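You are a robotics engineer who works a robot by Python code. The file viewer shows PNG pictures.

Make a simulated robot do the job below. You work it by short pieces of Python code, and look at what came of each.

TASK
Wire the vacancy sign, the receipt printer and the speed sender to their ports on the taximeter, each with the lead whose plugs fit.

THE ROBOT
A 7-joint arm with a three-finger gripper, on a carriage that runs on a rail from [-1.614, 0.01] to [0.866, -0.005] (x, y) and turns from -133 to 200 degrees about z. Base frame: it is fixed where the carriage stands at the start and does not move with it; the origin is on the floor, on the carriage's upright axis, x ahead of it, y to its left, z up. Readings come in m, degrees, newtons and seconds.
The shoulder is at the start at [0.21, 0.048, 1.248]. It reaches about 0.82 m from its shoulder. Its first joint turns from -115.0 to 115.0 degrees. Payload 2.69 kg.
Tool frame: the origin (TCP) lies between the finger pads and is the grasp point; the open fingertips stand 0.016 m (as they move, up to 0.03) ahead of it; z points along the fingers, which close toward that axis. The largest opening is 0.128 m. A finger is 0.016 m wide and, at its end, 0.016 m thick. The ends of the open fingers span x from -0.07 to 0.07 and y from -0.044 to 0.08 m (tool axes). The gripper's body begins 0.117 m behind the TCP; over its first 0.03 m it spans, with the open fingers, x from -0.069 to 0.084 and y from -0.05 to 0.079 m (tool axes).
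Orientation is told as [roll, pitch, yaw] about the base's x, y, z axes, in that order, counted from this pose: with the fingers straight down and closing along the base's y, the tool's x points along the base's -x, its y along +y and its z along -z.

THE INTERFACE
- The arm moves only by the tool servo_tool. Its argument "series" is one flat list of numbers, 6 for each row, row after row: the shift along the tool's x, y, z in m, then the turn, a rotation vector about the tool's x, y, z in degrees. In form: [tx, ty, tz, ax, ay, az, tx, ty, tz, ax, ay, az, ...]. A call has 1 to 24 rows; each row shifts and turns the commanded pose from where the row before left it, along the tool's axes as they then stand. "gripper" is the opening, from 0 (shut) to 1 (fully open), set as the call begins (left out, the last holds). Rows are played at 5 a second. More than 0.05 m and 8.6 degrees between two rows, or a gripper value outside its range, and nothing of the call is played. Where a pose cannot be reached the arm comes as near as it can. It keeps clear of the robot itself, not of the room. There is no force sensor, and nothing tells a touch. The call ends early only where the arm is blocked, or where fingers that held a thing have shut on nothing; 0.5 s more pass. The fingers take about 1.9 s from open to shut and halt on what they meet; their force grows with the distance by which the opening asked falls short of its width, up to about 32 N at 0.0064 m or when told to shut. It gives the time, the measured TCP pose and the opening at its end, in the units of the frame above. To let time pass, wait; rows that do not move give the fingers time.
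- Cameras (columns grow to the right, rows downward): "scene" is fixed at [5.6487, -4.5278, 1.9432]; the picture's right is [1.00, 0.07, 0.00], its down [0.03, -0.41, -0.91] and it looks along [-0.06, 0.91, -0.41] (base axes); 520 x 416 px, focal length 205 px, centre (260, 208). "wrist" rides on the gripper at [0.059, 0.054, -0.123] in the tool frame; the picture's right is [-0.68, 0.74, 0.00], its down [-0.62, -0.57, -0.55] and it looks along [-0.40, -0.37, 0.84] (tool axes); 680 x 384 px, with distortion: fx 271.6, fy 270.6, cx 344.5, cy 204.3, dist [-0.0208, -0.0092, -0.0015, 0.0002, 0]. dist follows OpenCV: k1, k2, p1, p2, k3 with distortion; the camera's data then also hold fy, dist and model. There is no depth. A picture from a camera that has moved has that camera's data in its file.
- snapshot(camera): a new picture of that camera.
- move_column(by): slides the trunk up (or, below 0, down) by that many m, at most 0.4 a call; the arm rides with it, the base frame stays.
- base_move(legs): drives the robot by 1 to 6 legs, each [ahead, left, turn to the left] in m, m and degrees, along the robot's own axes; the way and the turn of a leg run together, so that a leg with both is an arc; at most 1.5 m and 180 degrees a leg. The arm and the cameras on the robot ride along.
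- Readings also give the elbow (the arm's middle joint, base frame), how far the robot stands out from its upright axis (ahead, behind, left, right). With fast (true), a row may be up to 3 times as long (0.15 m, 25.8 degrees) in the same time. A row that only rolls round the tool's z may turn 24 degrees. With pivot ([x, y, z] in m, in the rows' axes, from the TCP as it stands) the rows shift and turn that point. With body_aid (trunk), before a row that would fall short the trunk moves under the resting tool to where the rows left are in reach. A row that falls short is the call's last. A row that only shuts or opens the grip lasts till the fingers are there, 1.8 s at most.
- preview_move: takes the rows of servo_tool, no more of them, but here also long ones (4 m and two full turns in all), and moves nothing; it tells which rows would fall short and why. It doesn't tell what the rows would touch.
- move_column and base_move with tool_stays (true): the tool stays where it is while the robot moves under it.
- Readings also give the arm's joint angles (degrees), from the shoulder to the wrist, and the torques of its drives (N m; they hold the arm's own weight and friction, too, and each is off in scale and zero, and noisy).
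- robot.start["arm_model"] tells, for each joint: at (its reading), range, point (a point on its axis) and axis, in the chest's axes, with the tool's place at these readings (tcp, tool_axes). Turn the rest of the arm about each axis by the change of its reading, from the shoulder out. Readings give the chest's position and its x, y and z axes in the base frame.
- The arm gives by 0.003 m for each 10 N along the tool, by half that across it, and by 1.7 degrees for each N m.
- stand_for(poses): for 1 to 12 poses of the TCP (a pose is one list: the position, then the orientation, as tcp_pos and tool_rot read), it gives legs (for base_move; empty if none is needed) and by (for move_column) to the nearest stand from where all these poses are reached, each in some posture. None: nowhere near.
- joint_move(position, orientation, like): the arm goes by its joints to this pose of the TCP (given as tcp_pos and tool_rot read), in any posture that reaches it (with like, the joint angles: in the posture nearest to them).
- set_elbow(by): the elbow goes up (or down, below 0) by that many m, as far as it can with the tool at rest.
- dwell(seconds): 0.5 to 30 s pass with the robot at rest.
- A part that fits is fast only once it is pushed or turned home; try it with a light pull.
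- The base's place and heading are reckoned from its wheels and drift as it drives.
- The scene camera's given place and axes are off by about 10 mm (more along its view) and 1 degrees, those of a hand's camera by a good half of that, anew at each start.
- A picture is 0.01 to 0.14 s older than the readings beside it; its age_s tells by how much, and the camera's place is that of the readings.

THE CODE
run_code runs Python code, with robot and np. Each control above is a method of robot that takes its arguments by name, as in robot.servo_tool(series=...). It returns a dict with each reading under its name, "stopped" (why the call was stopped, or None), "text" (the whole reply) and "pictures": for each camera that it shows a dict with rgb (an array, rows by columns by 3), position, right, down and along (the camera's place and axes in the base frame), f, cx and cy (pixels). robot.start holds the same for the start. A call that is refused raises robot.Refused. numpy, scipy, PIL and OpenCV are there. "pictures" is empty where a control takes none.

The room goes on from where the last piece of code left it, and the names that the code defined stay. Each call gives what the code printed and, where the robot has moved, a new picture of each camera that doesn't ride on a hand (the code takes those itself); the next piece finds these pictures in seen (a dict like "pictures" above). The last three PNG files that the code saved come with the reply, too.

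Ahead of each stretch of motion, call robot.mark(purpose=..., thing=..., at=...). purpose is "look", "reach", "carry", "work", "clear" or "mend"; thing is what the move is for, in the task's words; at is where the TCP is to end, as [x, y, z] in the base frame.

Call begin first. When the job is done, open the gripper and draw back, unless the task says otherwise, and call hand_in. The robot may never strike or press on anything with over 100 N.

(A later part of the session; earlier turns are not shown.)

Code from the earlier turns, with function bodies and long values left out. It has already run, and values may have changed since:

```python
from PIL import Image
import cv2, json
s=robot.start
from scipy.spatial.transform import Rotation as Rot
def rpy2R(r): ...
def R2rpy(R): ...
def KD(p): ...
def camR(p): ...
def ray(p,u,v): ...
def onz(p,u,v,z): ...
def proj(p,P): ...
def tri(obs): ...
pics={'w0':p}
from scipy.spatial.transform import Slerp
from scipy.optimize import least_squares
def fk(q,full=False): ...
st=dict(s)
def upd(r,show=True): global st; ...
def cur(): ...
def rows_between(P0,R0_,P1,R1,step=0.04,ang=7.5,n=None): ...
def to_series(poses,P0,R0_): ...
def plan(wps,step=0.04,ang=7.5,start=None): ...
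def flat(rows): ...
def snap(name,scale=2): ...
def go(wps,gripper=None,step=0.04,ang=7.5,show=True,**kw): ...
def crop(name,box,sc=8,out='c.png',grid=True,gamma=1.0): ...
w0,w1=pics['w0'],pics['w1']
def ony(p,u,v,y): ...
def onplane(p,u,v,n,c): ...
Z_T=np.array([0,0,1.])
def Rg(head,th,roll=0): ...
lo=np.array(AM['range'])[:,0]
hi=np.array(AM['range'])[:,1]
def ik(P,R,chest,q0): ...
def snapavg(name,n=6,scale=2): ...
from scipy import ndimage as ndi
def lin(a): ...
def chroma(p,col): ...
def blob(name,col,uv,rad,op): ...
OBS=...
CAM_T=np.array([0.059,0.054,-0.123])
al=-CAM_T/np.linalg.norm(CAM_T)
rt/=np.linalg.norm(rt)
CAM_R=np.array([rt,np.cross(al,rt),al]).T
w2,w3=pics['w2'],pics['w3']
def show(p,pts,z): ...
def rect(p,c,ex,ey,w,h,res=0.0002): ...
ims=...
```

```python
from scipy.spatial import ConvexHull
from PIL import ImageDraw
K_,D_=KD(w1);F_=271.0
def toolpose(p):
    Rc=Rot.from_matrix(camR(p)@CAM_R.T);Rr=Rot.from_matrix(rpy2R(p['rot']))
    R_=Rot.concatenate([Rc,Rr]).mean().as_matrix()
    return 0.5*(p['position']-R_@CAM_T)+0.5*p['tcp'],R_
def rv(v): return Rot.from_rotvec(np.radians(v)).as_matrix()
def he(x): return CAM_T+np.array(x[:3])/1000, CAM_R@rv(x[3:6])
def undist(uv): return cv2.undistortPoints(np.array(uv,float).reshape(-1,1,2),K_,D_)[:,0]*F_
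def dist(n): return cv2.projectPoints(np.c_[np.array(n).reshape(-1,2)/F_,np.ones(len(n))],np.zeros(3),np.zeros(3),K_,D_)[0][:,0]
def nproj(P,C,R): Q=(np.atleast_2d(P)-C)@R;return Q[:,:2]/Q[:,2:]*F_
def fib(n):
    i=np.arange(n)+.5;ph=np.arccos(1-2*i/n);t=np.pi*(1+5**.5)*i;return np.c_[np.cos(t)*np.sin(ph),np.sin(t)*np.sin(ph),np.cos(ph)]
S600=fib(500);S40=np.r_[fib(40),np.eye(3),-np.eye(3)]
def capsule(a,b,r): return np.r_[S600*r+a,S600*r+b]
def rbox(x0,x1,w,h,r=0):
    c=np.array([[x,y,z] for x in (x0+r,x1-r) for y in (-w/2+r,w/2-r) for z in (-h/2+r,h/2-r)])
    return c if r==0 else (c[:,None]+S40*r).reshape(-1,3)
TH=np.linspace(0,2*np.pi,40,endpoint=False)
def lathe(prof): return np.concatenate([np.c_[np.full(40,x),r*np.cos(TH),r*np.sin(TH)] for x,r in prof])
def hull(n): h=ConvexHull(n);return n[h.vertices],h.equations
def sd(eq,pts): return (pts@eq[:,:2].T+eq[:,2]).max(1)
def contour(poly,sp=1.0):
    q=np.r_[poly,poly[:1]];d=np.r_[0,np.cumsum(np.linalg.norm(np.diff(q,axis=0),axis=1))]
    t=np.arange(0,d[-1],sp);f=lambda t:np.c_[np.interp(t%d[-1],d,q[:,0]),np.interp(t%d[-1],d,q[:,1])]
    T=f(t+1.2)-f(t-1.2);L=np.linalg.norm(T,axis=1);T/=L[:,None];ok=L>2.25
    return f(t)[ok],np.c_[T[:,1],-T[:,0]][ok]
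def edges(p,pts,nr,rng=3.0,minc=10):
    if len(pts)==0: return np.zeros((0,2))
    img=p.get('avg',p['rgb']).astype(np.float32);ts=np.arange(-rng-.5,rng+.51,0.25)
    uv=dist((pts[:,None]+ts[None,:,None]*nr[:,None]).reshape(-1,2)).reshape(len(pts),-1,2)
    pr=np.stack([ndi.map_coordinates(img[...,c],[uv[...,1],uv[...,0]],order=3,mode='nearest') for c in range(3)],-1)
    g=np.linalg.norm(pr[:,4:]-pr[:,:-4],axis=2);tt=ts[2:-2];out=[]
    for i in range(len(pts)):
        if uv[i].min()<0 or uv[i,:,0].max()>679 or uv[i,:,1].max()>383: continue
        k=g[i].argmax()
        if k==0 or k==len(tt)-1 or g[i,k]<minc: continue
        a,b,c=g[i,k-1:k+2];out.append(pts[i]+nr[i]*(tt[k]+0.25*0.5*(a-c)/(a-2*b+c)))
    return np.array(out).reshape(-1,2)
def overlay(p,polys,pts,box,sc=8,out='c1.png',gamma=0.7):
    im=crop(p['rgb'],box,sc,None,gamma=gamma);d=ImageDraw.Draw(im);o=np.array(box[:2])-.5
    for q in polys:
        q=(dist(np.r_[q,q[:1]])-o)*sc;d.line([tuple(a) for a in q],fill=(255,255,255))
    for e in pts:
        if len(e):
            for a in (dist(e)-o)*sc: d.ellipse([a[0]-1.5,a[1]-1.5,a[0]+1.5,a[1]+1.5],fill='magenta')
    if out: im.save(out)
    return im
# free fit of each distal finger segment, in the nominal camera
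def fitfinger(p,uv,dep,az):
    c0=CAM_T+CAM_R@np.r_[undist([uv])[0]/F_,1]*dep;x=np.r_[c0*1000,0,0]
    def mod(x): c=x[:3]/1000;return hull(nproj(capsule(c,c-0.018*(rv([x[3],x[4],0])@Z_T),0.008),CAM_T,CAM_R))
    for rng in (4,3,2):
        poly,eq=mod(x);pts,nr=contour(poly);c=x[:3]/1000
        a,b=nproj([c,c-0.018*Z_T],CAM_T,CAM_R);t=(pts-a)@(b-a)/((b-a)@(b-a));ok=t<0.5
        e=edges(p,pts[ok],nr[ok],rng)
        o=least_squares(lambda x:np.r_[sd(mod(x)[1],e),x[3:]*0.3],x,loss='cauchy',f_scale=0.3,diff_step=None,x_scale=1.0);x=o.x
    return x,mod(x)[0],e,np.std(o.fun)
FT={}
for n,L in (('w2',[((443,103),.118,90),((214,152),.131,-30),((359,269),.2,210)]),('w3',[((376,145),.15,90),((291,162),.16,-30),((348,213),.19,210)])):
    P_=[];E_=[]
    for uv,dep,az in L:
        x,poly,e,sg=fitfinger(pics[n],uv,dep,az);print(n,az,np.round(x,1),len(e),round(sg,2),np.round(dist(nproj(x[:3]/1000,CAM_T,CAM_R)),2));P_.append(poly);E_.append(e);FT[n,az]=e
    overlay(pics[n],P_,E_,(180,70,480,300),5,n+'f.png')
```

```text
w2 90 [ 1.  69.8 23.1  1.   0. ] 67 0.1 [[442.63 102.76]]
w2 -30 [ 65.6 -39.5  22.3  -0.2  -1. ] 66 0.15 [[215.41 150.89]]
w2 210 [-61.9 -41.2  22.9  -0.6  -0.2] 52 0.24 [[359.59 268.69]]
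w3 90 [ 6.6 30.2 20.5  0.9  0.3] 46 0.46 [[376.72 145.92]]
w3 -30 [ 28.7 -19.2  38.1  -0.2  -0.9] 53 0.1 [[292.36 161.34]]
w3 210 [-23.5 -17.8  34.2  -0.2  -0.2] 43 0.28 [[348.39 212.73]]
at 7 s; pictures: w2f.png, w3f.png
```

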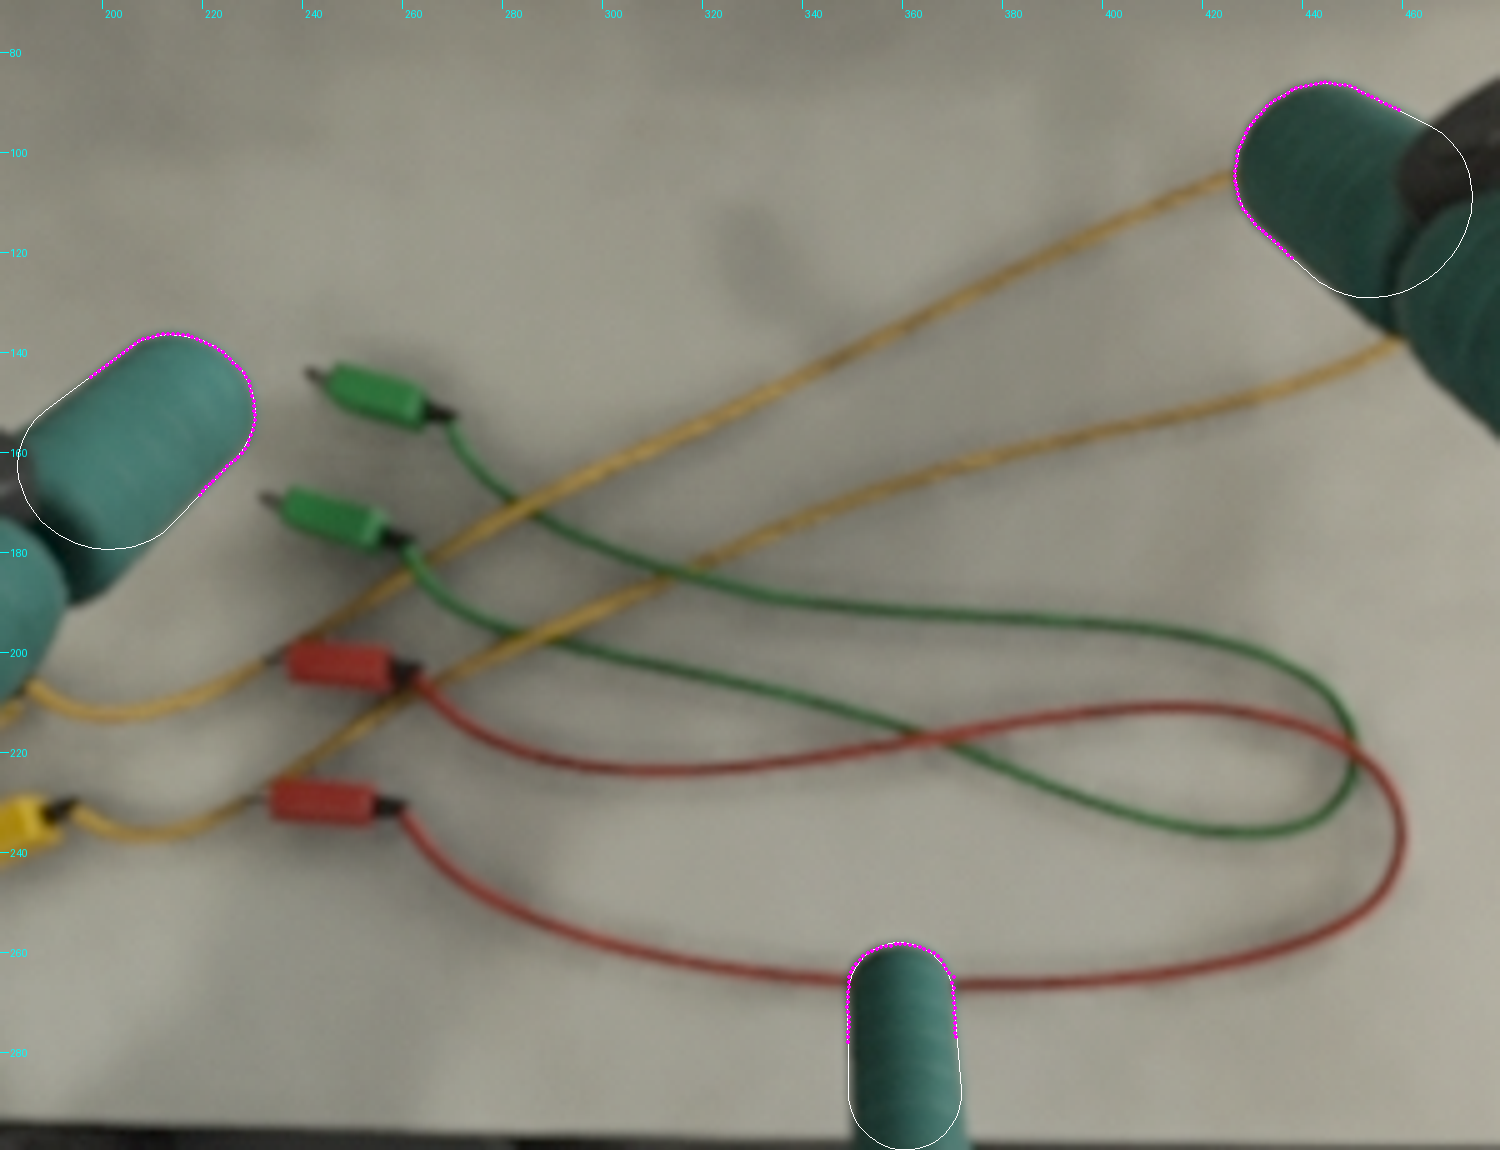

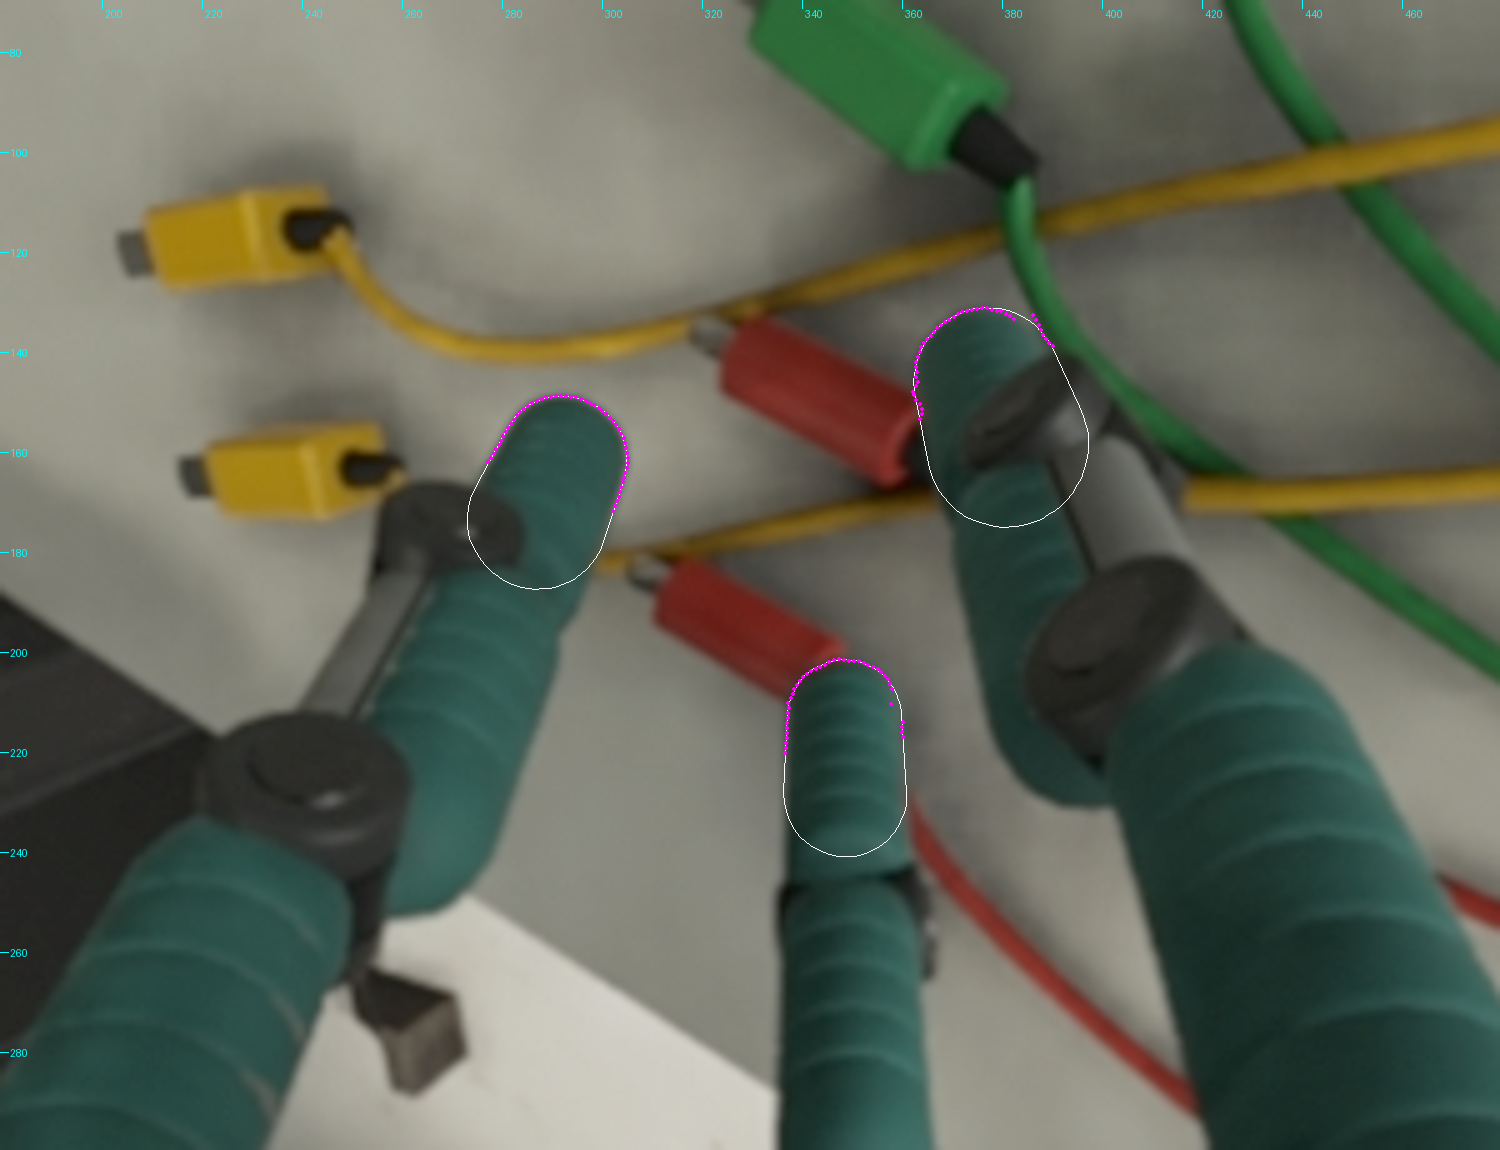

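```python
import time
PAR={};PRI={};BLK={}
def par(k,v,sig=None,mean=None):
    PAR[k]=np.array(v,float)
    if sig is not None: PRI[k]=(np.array(v if mean is None else mean,float),np.ones(len(v))*np.array(sig,float))
def solve(free,blocks=None,it=8,verbose=False):
    free=list(free);idx={};n=0
    for k in free: idx[k]=slice(n,n+len(PAR[k]));n+=len(PAR[k])
    bl=[b for nm,b in BLK.items() if (blocks is None or nm in blocks) and any(k in idx for k in b[0])]
    for _ in range(it):
        H=np.eye(n)*1e-6;g=np.zeros(n);cost=0
        for k in free:
            if k in PRI:
                m,sg=PRI[k];H[idx[k],idx[k]]+=np.diag(1/sg**2);g[idx[k]]+=(PAR[k]-m)/sg**2
        for deps,fn in bl:
            r=fn()
            if len(r)==0: continue
            J=np.zeros((len(r),n))
            for k in set(deps):
                if k in idx:
                    for j in range(len(PAR[k])):
                        PAR[k][j]+=0.02;J[:,idx[k].start+j]=(fn()-r)/0.02;PAR[k][j]-=0.02
            w=1/(1+(r/1.5)**2);H+=J.T@(J*w[:,None]);g+=J.T@(w*r);cost+=np.sum(np.log1p((r/1.5)**2))
        d=-np.linalg.solve(H,g)
        for k in free: PAR[k]+=d[idx[k]]
        if verbose: print(round(cost,1),np.abs(d).max().round(3),end=' | ')
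        if np.abs(d).max()<0.02: break
    C=np.sqrt(np.diag(np.linalg.inv(H)));return {k:C[idx[k]] for k in free}
def rep(S,keys=None):
    for k in keys or S: print(k,np.round(PAR[k],2).tolist(),'±',np.round(S[k],2).tolist())
par('he',np.zeros(6),[6,6,8,.7,.7,.7])
STAND='b0';par('b0',np.zeros(4),1e-3);BASE={'b0':np.zeros(3)}
def addpic(n):
    p=pics[n];p['P'],p['R']=toolpose(p);p['stand']=STAND;par('v'+n,np.zeros(6),[.6,.6,.6,.1,.1,.1])
def standT(b):
    x=PAR[b];R=rv([0,0,x[3]]);return R,BASE[b]-R@BASE[b]+x[:3]/1000
def tpose(n):
    p=pics[n];x=PAR['v'+n];Rb,tb=standT(p['stand']);return Rb@(p['P']+x[:3]/1000)+tb,Rb@rv(x[3:])@p['R']
def cam(n):
    P,R=tpose(n);t,r=he(PAR['he']);return P+R@t,R@r
def cdeps(n): return ['he','v'+n,pics[n]['stand']]
def cpic(n):
    q=dict(pics[n]);C,R=cam(n);q['position']=C;q['right'],q['down'],q['along']=R.T;return q
for n in ('w0','w1','w2','w3'): addpic(n)
# fingers
def fcen(r,z,az): return np.array([r*np.cos(np.radians(az)),r*np.sin(np.radians(az)),z])/1000
def fingerblk(key,uvs,sig):
    U={a:undist([uv])[0] for a,uv in uvs.items()}
    BLK['F'+key]=(['he',key],lambda:np.concatenate([(nproj(fcen(*PAR[key],a),*he(PAR['he']))[0]-U[a])/sig[a] for a in U]))
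par('f0',[72,12],[.4,6]);fingerblk('f0',{90:(442.63,102.76),-30:(215.41,150.89),210:(359.59,268.69)},{90:.15,-30:.15,210:.15})
par('f1',[30.2,24],[.4,8]);fingerblk('f1',{90:(375.7,144.8),-30:(292.36,161.34),210:(348.39,212.73)},{90:.6,-30:.15,210:.2})
# ports: plate centres x; plane y0, slope, z ; plate size
PORTS=['vac','sign','speed','prn','rec','spd']
for k,x in zip(PORTS,(130,372,447,522,742,957)): par('p'+k,[x,661,890,0],[100,100,100,3])
par('plate',[34,28],2)
def portpts(k):
    x=PAR['p'+k];w,h=PAR['plate']/2
    return (np.array([[-w,0,-h],[w,0,-h],[w,0,h],[-w,0,h]])@rv([0,0,x[3]]).T+x[:3])/1000
def portcon():
    a=np.array([PAR['p'+k] for k in PORTS]);m=a[2]
    dy=a[:,1]-m[1]-np.tan(np.radians(m[3]))*(a[:,0]-m[0])
    return np.r_[(a[:,2]-m[2])/np.array([.5,.02,1,.02,.5,.5]),dy/np.array([1,.02,1,.02,1,1]),(a[:,3]-m[3])/0.02,(a[1,0]+a[3,0]-2*m[0])/.1]*0.3
BLK['portcon']=(['p'+k for k in PORTS],portcon)
# plugs: pose of the body's front-face centre (x,y,z mm; yaw,pitch,roll deg); dims: L,w,h,tipL,tw,th,bootL
par('dr',[25.5,11.5,11.5,9.5,5.5,5.5,10],[2,1.5,1.5,2,.7,.7,2]);par('dg',[25.5,18,10.5,11,12,4.5,10],[2,1.5,1.5,2,.7,.7,2]);par('dy',[25.5,17.7,14,12,11.7,8,10],[2,1.5,1.5,2,.7,.7,2])
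def plugR(x): return Rot.from_euler('ZYX',x[3:6],degrees=True).as_matrix()
def plugparts(c):
    L,w,h,tl,tw,th,bl=PAR['d'+c]
    if c=='r': return [lathe([(0,w/2-.8),(-.8,w/2),(-L+.8,w/2),(-L,w/2-.8)]),lathe([(0,tw/2),(tl,tw/2)]),lathe([(-L,4.2),(-L-bl,2.7)])]
    return [rbox(-L,0,w,h,1.3),rbox(0,tl,tw,th),lathe([(-L,4.2),(-L-bl,2.7)])]
def plugpts(key,i):
    x=PAR[key];return (plugparts(key[0])[i]@plugR(x).T+x[:3])/1000
EDG={}
def fingerhulls(n):
    g=pics[n]['gap']*1000;r,z=PAR[pics[n]['fk']] if 'fk' in pics[n] else (PAR['f0'] if g>120 else PAR['f1']);H=[]
    for a in (90,-30,210):
        c=fcen(r,z,a);H.append(capsule(c,c-0.025*Z_T,0.008));H.append(capsule(fcen(r+2,z-33,a),fcen(r+2,z-78,a),0.0115));H.append(capsule(fcen(r+2,z-78,a),fcen(36,-118,a),0.0115))
    return [hull(nproj(h,*he(PAR['he']))) for h in H]
def addedge(name,n,deps,ptsfn,occ,rng,sig=0.45,minc=10):
    C,R=cam(n);poly,eq=hull(nproj(ptsfn(),C,R));pts,nr=contour(poly)
    ok=np.ones(len(pts),bool)
    for (_,q),mg in occ: ok&=sd(q,pts)>mg
    e=edges(pics[n],pts[ok],nr[ok],rng,minc);EDG[name]=(n,ptsfn,e)
    BLK[name]=(cdeps(n)+deps,lambda:sd(hull(nproj(ptsfn(),*cam(n)))[1],e)/sig if len(e) else np.zeros(0))
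def seeplug(key,n,rng=2.5,parts=(0,1,2)):
    C,R=cam(n);H=[hull(nproj(plugpts(key,i),C,R)) for i in range(3)];fh=[(h,2.0) for h in fingerhulls(n)]
    for i in parts: addedge(f'{key}|{n}|{i}',n,[key,'d'+key[0]],lambda i=i:plugpts(key,i),fh+[(H[j],1.0) for j in range(3) if j!=i and not(i==0 and j==1)],rng,sig=[.45,.6,.7][i])
def seeport(k,n,rng=2.5,occ=[]):
    addedge(f'p{k}|{n}',n,['p'+k,'plate'],lambda:portpts(k),[(h,2.0) for h in fingerhulls(n)]+occ,rng,sig=.35,minc=15)
def view(n,box,sc=8,out='c1.png',fing=False):
    L=[v for k,v in EDG.items() if v[0]==n and k in BLK]
    return overlay(pics[n],[hull(nproj(v[1](),*cam(n)))[0] for v in L]+([h[0] for h in fingerhulls(n)[::3]] if fing else []),[v[2] for v in L],box,sc,out)
def ptblk(name,n,deps,fn,uv,sig):
    U=undist([uv])[0];BLK[name]=(cdeps(n)+deps,lambda:(nproj(fn(),*cam(n))[0]-U)/sig)
# coarse start from hand-picked points
for k,yaw,roll in (('r1',176,0),('r2',177,0),('g1',164,90),('g2',164,90),('y1',203,90),('y2',203,90)):
    X,_=tri([(pics[n],*uv) for n,uv in OBS[k].items()]);X=X*1000+12.7*np.array([np.cos(np.radians(yaw)),np.sin(np.radians(yaw)),0])
    par(k,[*X,yaw,0,roll],[50,50,50,10,8 if k[0]=='r' else .3,.3])
    for n,uv in OBS[k].items(): ptblk('c'+k+n,n,[k],lambda k=k:(PAR[k][:3]-12.7*plugR(PAR[k])[:,0])/1000,uv,1.0)
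    for n,uv in OBS.get(k+'b',{}).items(): ptblk('cb'+k+n,n,[k],lambda k=k:(PAR[k][:3]-30*plugR(PAR[k])[:,0])/1000,uv,1.0)
for n,L in (('w1',[(211,73.8),(330.2,75.2),(366.7,76),(403.3,76.7),(506.4,79.4),(601.3,83.5)]),('w2',[(167.3,13),(327,14.2),(376.5,15.3),(426,16.5),(562.5,23.3),(676,36.5)])):
    for k,uv in zip(PORTS,L): ptblk('cp'+k+n,n,['p'+k],lambda k=k:PAR['p'+k][:3]/1000,uv,1.0)
par('zt',[853],20)
BLK['tab']=(['zt','g1','g2','y1','y2','dg','dy'],lambda:np.array([(PAR[k][2]-PAR['d'+k[0]][1]/2-PAR['zt'][0])/0.5 for k in ('g1','g2','y1','y2')]))
PL=['r1','r2','g1','g2','y1','y2']
FREE=['he','f0','f1','zt','vw1','vw2','vw3']+PL+['p'+k for k in PORTS]
t0=time.time();S=solve(FREE,it=25,verbose=True);print(time.time()-t0);rep(S)
```

```text
123.2 9.641 | 32.0 2.105 | 7.2 0.815 | 5.2 0.279 | 5.0 0.074 | 5.0 0.019 | 0.19573140144348145
he [-3.03, 1.93, -6.55, 0.15, 0.14, -0.46] ± [0.48, 0.75, 2.25, 0.13, 0.23, 0.08]
f0 [71.86, 13.2] ± [0.36, 2.18]
f1 [30.41, 27.76] ± [0.17, 2.18]
zt [851.44] ± [1.94]
vw1 [0.0, -0.18, 0.02, -0.03, -0.0, -0.05] ± [0.56, 0.54, 0.59, 0.09, 0.08, 0.09]
vw2 [0.07, 0.15, -0.16, 0.01, -0.02, 0.04] ± [0.52, 0.54, 0.58, 0.09, 0.08, 0.09]
vw3 [-0.07, 0.03, 0.15, -0.0, 0.01, 0.01] ± [0.56, 0.57, 0.59, 0.1, 0.1, 0.1]
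r1 [251.36, 373.63, 859.69, 175.98, -0.03, 0.0] ± [1.65, 2.55, 3.58, 9.99, 7.99, 0.3]
r2 [248.49, 333.66, 857.93, 176.97, -0.02, 0.0] ± [1.52, 2.67, 3.22, 9.99, 7.99, 0.3]
g1 [259.0, 458.02, 860.48, 162.53, 0.0, 90.0] ± [1.33, 2.27, 2.01, 4.45, 0.3, 0.3]
g2 [248.03, 418.96, 860.5, 164.72, -0.01, 90.0] ± [1.24, 1.2, 1.99, 2.42, 0.3, 0.3]
y1 [141.5, 353.73, 860.25, 202.13, -0.02, 90.0] ± [2.13, 1.63, 1.97, 3.21, 0.3, 0.3]
y2 [157.17, 317.09, 860.24, 202.94, -0.03, 90.0] ± [1.82, 1.68, 1.93, 3.14, 0.3, 0.3]
pvac [130.14, 658.55, 896.98, -0.31] ± [4.27, 4.72, 5.58, 0.33]
psign [374.31, 656.6, 896.81, -0.31] ± [1.86, 4.42, 5.49, 0.33]
pspeed [448.95, 656.2, 896.81, -0.31] ± [1.68, 4.37, 5.49, 0.32]
pprn [523.58, 655.79, 896.81, -0.31] ± [2.27, 4.35, 5.49, 0.33]
prec [737.46, 654.73, 896.87, -0.31] ± [4.65, 4.53, 5.64, 0.33]
pspd [945.82, 653.42, 896.86, -0.31] ± [7.3, 4.53, 5.64, 0.33]
at 7 s; pictures: none, as the robot has not moved
```

```python
for k in [k for k in BLK if k[0]=='c']: del BLK[k]
t0=time.time()
for rng in (2.5,1.5):
    for n in ('w1','w2'):
        for k in PORTS: seeport(k,n,rng)
    for k in PL:
        for n in ('w1','w2','w3'):
            if (k,n)!=('y1','w2'): seeplug(k,n,rng,parts=(0,) if n=='w1' else (0,1,2))
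    S=solve(FREE+['plate','dr','dg','dy'],it=6,verbose=True)
print(time.time()-t0);rep(S)
view('w3',(195,0,440,220),6,'c1.png');view('w2',(150,135,280,255),9,'c2.png');view('w2',(300,0,600,45),5,'c3.png')
```

```text
965.7 2.327 | 329.2 0.851 | 298.7 0.507 | 295.2 0.824 | 294.7 0.165 | 294.6 0.479 | 297.1 1.982 | 237.8 1.135 | 233.4 1.094 | 233.2 0.266 | 233.2 0.564 | 232.9 0.543 | 3.83886981010437
he [-2.14, 2.29, -5.06, -0.22, 0.24, -0.4] ± [0.38, 0.47, 1.35, 0.12, 0.1, 0.06]
f0 [71.84, 14.35] ± [0.36, 1.43]
f1 [30.39, 28.52] ± [0.17, 1.44]
zt [849.84] ± [1.39]
vw1 [-0.11, 0.04, 0.4, -0.01, 0.07, -0.07] ± [0.47, 0.5, 0.53, 0.08, 0.07, 0.06]
vw2 [-0.08, 0.16, -0.35, -0.09, -0.02, 0.06] ± [0.42, 0.48, 0.45, 0.09, 0.06, 0.06]
vw3 [0.18, -0.19, -0.06, -0.02, -0.01, 0.01] ± [0.51, 0.55, 0.55, 0.09, 0.09, 0.08]
r1 [248.71, 373.18, 855.82, 174.86, -0.57, -0.0] ± [0.7, 0.68, 1.37, 0.46, 1.12, 0.3]
r2 [245.79, 332.46, 854.91, 175.92, -0.68, -0.0] ± [0.69, 0.68, 1.34, 0.55, 0.94, 0.3]
g1 [257.29, 456.51, 859.16, 164.31, 0.02, 89.83] ± [0.75, 0.71, 1.47, 0.18, 0.29, 0.23]
g2 [246.23, 418.48, 857.98, 164.33, -0.05, 89.48] ± [0.73, 0.68, 1.39, 0.19, 0.29, 0.25]
y1 [139.35, 351.76, 858.25, 202.86, 0.05, 89.8] ± [0.96, 0.71, 1.37, 0.26, 0.28, 0.27]
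y2 [154.78, 315.09, 857.83, 202.78, -0.1, 89.85] ± [0.88, 0.7, 1.33, 0.27, 0.27, 0.26]
pvac [130.2, 658.97, 892.17, -0.38] ± [1.56, 1.71, 2.47, 0.12]
psign [374.86, 657.66, 891.68, -0.38] ± [0.81, 1.73, 2.54, 0.12]
pspeed [449.73, 657.13, 891.65, -0.38] ± [0.81, 1.73, 2.54, 0.1]
pprn [524.64, 656.65, 891.66, -0.37] ± [0.96, 1.75, 2.55, 0.12]
prec [739.65, 655.62, 891.39, -0.38] ± [1.88, 1.96, 2.76, 0.12]
pspd [947.77, 653.41, 892.1, -0.39] ± [3.15, 2.19, 2.93, 0.12]
plate [32.96, 27.21] ± [0.17, 0.17]
dr [28.28, 12.51, 11.5, 7.81, 5.19, 5.5, 9.1] ± [0.25, 0.07, 1.5, 0.21, 0.17, 0.7, 0.56]
dg [26.97, 17.18, 11.42, 8.06, 13.04, 3.58, 9.3] ± [0.21, 0.33, 0.07, 0.22, 0.53, 0.17, 0.16]
dy [28.1, 16.45, 13.35, 10.94, 11.8, 7.6, 10.14] ± [0.37, 0.34, 0.08, 0.53, 0.61, 0.25, 0.35]
at 7 s; pictures: c1.png, c2.png, c3.png
```

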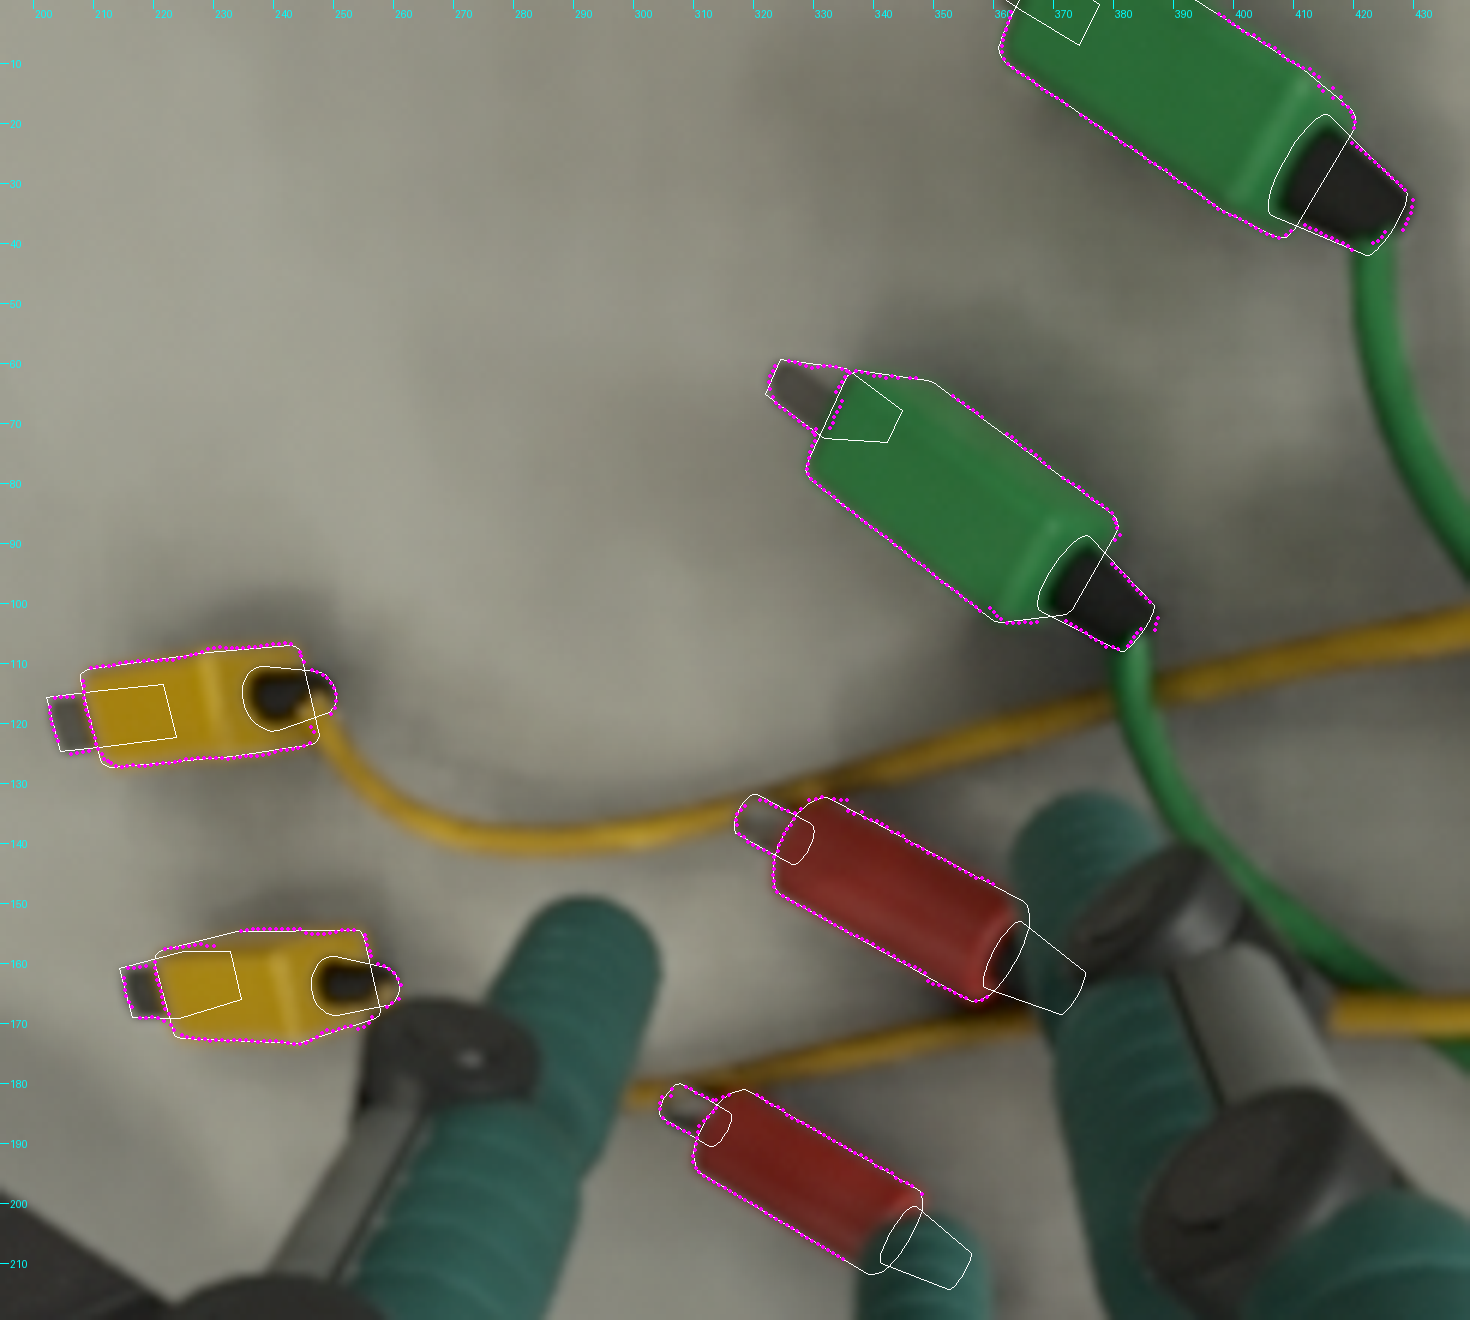

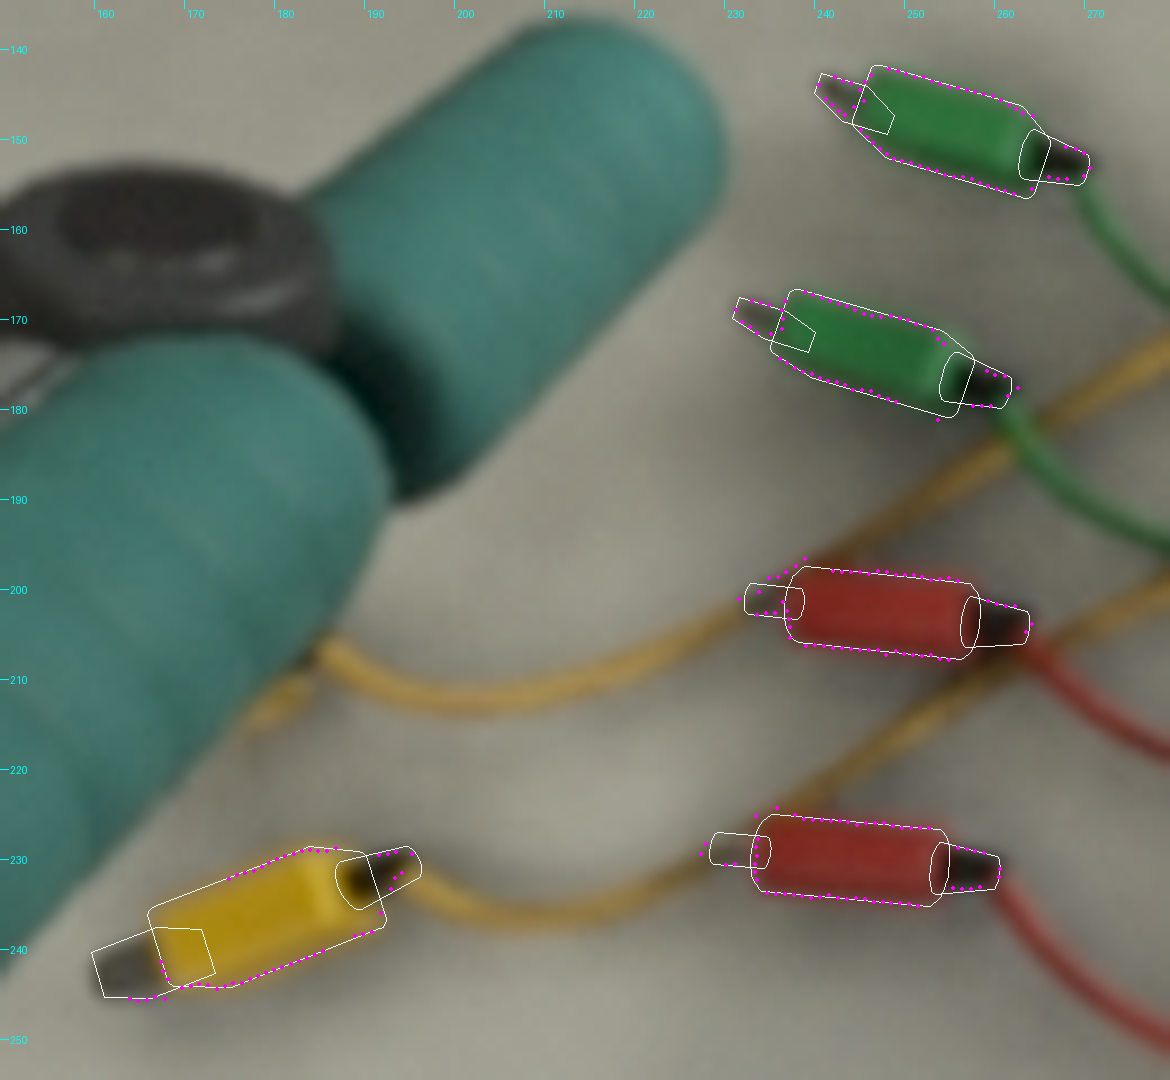

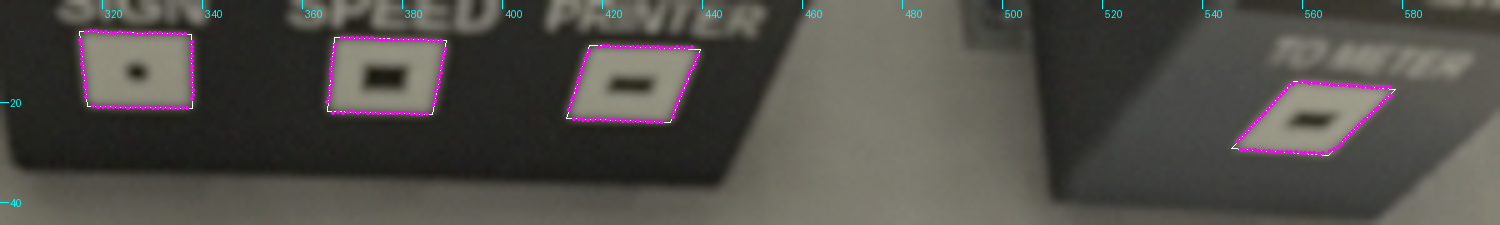

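```python
FA=np.radians(90);E_T=np.array([0,1.,0]);N_T=np.cross(Z_T,E_T)
def pathik(poses,chest,q,head=0):
    Rb=rv([0,0,head]);out=[]
    for P,R in poses:
        def f(x):
            p_,r_=fk(x);return np.r_[(Rb@p_+chest-P)*1000,np.degrees(Rot.from_matrix((Rb@r_).T@R).as_rotvec())*3,(x-q)*0.02]
        o=least_squares(f,np.clip(q,lo+.1,hi-.1),bounds=(lo,hi),max_nfev=40);q=o.x
        pts=np.array(fk(q,True)[2])@Rb.T+chest;out.append((q,np.linalg.norm(o.fun[:6]),pts))
    return out
def pl(P0,R0_,wps):
    L=[]
    for P,R in wps: P=np.array(P);L+=rows_between(P0,R0_,P,R,0.08,15);P0,R0_=P,R
    return L
th=66
T={'r1':([0.295,0.372,0.877],Rg(175,th)),'vac':([.13,.61,.912],Rg(90,th)),'r2':([0.293,0.33,0.877],Rg(176,th)),'sign':([.375,.61,.912],Rg(90,th)),'y1':([0.19,0.37,0.877],Rg(203,th)),'speed':([.45,.61,.912],Rg(90,th)),'y2':([0.2,0.33,0.877],Rg(203,th)),'spd':([.948,.61,.912],Rg(90,th)),'g1':([0.30,0.445,0.877],Rg(164,th)),'rec':([.74,.61,.912],Rg(90,th))}
for bx,cz in ((0.0,1.115),(0.25,1.115),(0.42,1.115),(0.42,1.22)):
    print(bx,cz);q=np.array(st['joint angles']);P0,Ra=cur();P0=P0+[0,0,.05]
    for b in np.linspace(0,bx,5): q=pathik([(P0,Ra)],np.array([b,0,cz]),q)[0][0]
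    for k,(P,R) in T.items():
        o=pathik(pl(P0,Ra,[(P,R)]),np.array([bx,0,cz]),q);q=o[-1][0];P0,Ra=np.array(P),R
        print('  ',k,np.round(q),'err',round(max(a[1] for a in o),1),'wrist',np.round(o[-1][2][5],2),np.round(o[-1][2][6],2))
```

```text
0.0 1.115
   r1 [ -24.  -16.   74.   71.    3.  113. -103.] err 0.0 wrist [0.55 0.35 0.99] [0.49 0.36 0.96]
   vac [ -72.  -12.   54.  146.  142.  104. -125.] err 0.0 wrist [0.13 0.35 1.03] [0.13 0.42 1.  ]
   r2 [ -23.  -13.   70.   81.    2.  108. -106.] err 0.0 wrist [0.55 0.31 0.99] [0.48 0.32 0.96]
   sign [ -52.    5.   55.  118.  114.   72. -104.] err 0.0 wrist [0.38 0.35 1.03] [0.38 0.42 1.  ]
   y1 [ -38.  -19.   73.   73.   -8.  117. -111.] err 0.0 wrist [0.43 0.47 0.99] [0.37 0.44 0.96]
   speed [-54.  17.  59. 102. 100.  65. -89.] err 0.0 wrist [0.45 0.35 1.03] [0.45 0.42 1.  ]
   y2 [ -37.  -16.   69.   84.   -8.  109. -112.] err 0.0 wrist [0.44 0.43 0.99] [0.38 0.4  0.96]
   spd [-29.   0.  93.  16.  80.  26. -25.] err 188.9 wrist [0.65 0.32 1.03] [0.69 0.38 1.  ]
   g1 [-23. -20.  76.  64.  16. 109. -92.] err 147.9 wrist [0.55 0.37 0.99] [0.48 0.39 0.96]
   rec [-30.   0.  93.  16.  64.  49. -21.] err 55.7 wrist [0.64 0.34 1.03] [0.66 0.4  1.  ]
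0.25 1.115
   r1 [ -14.  -60.   62.  114.   55.   79. -108.] err 0.0 wrist [0.55 0.35 0.99] [0.49 0.36 0.96]
   vac [-112.   -1.   56.  141.  164.  102. -114.] err 19.4 wrist [0.16 0.35 1.01] [0.16 0.41 0.99]
   r2 [ -80.   43.   60.  129.   25.   69. -116.] err 23.5 wrist [0.55 0.31 0.99] [0.48 0.32 0.96]
   sign [-112.   53.   53.  138.  125.   89. -122.] err 0.0 wrist [0.38 0.35 1.03] [0.38 0.42 1.  ]
   y1 [ -89.   19.   62.  111.   21.   84. -109.] err 0.0 wrist [0.43 0.47 0.99] [0.37 0.44 0.96]
   speed [-103.   54.   53.  132.  117.   82. -117.] err 0.0 wrist [0.45 0.35 1.03] [0.45 0.42 1.  ]
   y2 [ -88.   22.   61.  120.   22.   77. -112.] err 0.0 wrist [0.44 0.43 0.99] [0.38 0.4  0.96]
   spd [-31.   0.  93.  16.  61.  55. -22.] err 32.8 wrist [0.89 0.35 1.03] [0.9  0.41 1.  ]
   g1 [  0. -78.  66.  96.  64.  78. -92.] err 9.6 wrist [0.55 0.37 0.99] [0.48 0.39 0.96]
   rec [ -2. -49.  67.  78. 109.  48. -70.] err 0.0 wrist [0.74 0.35 1.03] [0.74 0.42 1.  ]
0.42 1.115
   r1 [ -17.  -88.   61.  116.   87.   77. -109.] err 0.0 wrist [0.55 0.35 0.99] [0.49 0.36 0.96]
   vac [-112.  -15.   61.  126.  164.   97. -110.] err 72.2 wrist [0.26 0.36 0.99] [0.23 0.43 0.97]
   r2 [ -41.  -62.   62.  140.   89.   88. -138.] err 28.9 wrist [0.55 0.31 0.99] [0.48 0.32 0.96]
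   sign [-107.    0.   53.  145.  164.  100. -116.] err 0.1 wrist [0.38 0.35 1.03] [0.38 0.42 1.  ]
   y1 [-104.   11.   61.  115.   46.   79. -109.] err 11.9 wrist [0.43 0.47 0.99] [0.37 0.44 0.96]
   speed [-112.   30.   53.  145.  141.  102. -124.] err 3.6 wrist [0.45 0.35 1.03] [0.45 0.42 1.  ]
   y2 [-109.   20.   60.  125.   47.   75. -116.] err 6.6 wrist [0.44 0.43 0.99] [0.38 0.4  0.96]
   spd [-61.  32.  68.  75.  81.  63. -66.] err 0.0 wrist [0.95 0.35 1.03] [0.95 0.42 1.  ]
   g1 [-104.   39.   61.  134.   66.   76. -127.] err 0.0 wrist [0.55 0.37 0.99] [0.48 0.39 0.96]
   rec [ -86.   48.   55.  118.  105.   73. -104.] err 0.0 wrist [0.74 0.35 1.03] [0.74 0.42 1.  ]
0.42 1.22
   r1 [ -20.  -85.   82.  102.   89.   80. -117.] err 0.0 wrist [0.55 0.35 0.99] [0.49 0.36 0.96]
   vac [-112.  -15.   80.  112.  164.   99. -109.] err 68.0 wrist [0.25 0.37 1.  ] [0.23 0.43 0.98]
   r2 [ -49.  -51.   85.  126.   87.   92. -149.] err 24.0 wrist [0.55 0.31 0.99] [0.48 0.32 0.96]
   sign [ -99.  -13.   77.  130.  164.  111. -116.] err 0.0 wrist [0.38 0.35 1.03] [0.38 0.42 1.  ]
   y1 [ -74.  -33.   83.   95.   61.   78. -110.] err 0.0 wrist [0.43 0.47 0.99] [0.37 0.44 0.96]
   speed [ -86.  -16.   78.  132.  151.  118. -124.] err 0.0 wrist [0.45 0.35 1.03] [0.45 0.42 1.  ]
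   y2 [ -70.  -39.   82.  105.   67.   78. -119.] err 0.0 wrist [0.44 0.43 0.99] [0.38 0.4  0.96]
   spd [-36.  -2.  84.  68.  96.  60. -78.] err 0.0 wrist [0.95 0.35 1.03] [0.95 0.42 1.  ]
   g1 [ -61.  -31.   83.  118.   90.   88. -137.] err 0.0 wrist [0.55 0.37 0.99] [0.48 0.39 0.96]
   rec [ -48.  -10.   75.  114.  123.   88. -121.] err 0.0 wrist [0.74 0.35 1.03] [0.74 0.42 1.  ]
at 7 s; pictures: none, as the robot has not moved
```

```python
def fz(r): return PAR['f1'][1]+0.2-54.5+np.sqrt(54.5**2-(r-35)**2)
def r_of(g): return g*127.9/2+8
def pinchT(r): return np.array([0,-r/2,fz(r)])/1000
def bez(ctrl,R1,step=0.04,ang=7.5,rw=(0,1),start=None,ease=0.5):
    from scipy.special import comb
    P0,Ra=start or cur();C=np.array([P0]+[np.array(c,float) for c in ctrl]);m=len(C)-1
    sl=Slerp([0,1],Rot.from_matrix([Ra,R1]))
    for n in range(2,80):
        u=np.arange(1,n+1)/n;t=(1-ease)*u+ease*(3*u**2-2*u**3)
        poses=[(sum(comb(m,i)*a**i*(1-a)**(m-i)*C[i] for i in range(m+1)),sl(np.clip((a-rw[0])/(rw[1]-rw[0]),0,1)).as_matrix()) for a in t]
        rows=np.array(to_series(poses,P0,Ra))
        if np.linalg.norm(rows[:,:3],axis=1).max()<=step and np.linalg.norm(rows[:,3:],axis=1).max()<=ang: return rows.tolist(),poses
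def play(rows,gripper=None,**kw):
    for i in range(0,len(rows),24):
        a=dict(series=flat(rows[i:i+24]),**kw)
        if gripper is not None and i==0: a['gripper']=gripper
        r=upd(robot.servo_tool(**a))
        if r['stopped'] or 'short' in r['text']: print(r['text']);break
    return r
def lowest(poses,r):
    pts=np.array([fcen(r,fz(r),a) for a in (90,-30,210)]);body=np.array([[x,y,z] for x in (-.069,.084) for y in (-.05,.079) for z in (-.117,-.147)])
    return [(int(1000*((P+pts@R.T)[:,2].min()-.858)),int(1000*((P+body@R.T)[:,2].min()-.85))) for P,R in poses]
def hv(h): h=np.radians(h);return np.array([np.cos(h),np.sin(h),0]),np.array([-np.sin(h),np.cos(h),0])
UP=np.array([0,0,1.])
x=PAR['g1'];f,l=hv(x[3]);R=Rg(x[3],66)
Pc=x[:3]/1000-0.030*f-0.005*l;Pc[2]=0.85+0.036
P=Pc-R@pinchT(26)
rows,poses=bez([cur()[0]+[0.005,0.01,0.07],P+[0.01,-0.01,0.05]],R,rw=(0.08,1),ang=8.4) if False else bez([cur()[0]+[0.005,0.01,0.07],P+[0.01,-0.01,0.05],P],R,rw=(0.08,1),ang=8.4)
print(P,len(rows),lowest(poses,30));print(robot.preview_move(series=flat(rows[:24]))['text'])
```

```text
[0.30703594 0.44773709 0.90925202] 19 [(14, 106), (21, 113), (27, 121), (32, 130), (37, 139), (42, 142), (45, 137), (47, 132), (49, 125), (49, 117), (48, 109), (47, 101), (45, 94), (42, 86), (39, 80), (35, 74), (32, 68), (28, 64), (25, 61)]
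every row is in reach
at 7 s; pictures: scene
```

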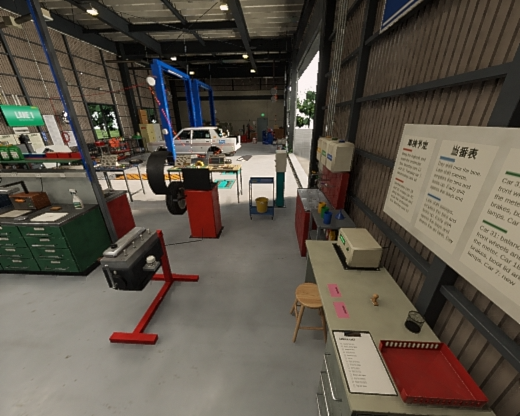

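```python
robot.mark(purpose='reach',thing='green lead, first plug',at=[float(a) for a in P])
play(rows,gripper=0.28)
snapavg('w4',3);addpic('w4')
print(toolpose(pics['w4'])[0]-P, np.degrees(Rot.from_matrix(toolpose(pics['w4'])[1]@R.T).as_rotvec()))
```

```text
{'stopped': None, 'time_s': 11.2, 'tcp_pos': [0.3057, 0.4492, 0.909], 'tool_rot': [66.0, 0.2, 74.6], 'finger_gap': 0.0355, 'joint angles': [-24.6, -17.6, 73.2, 63.2, 13.3, 113.1, -91.3], 'joint torques': [-0.42, 0.31, -16.47, -4.64, 1.31, 1.66, -0.07], 'chest position': [0.0005, -0.0009, 1.1155]}
noise 0.6337151711065828
[-0.0013605   0.00167749 -0.0010731 ] [-0.2408881  -0.03366382  0.16001083]
at 11 s; pictures: scene, w4.png
```

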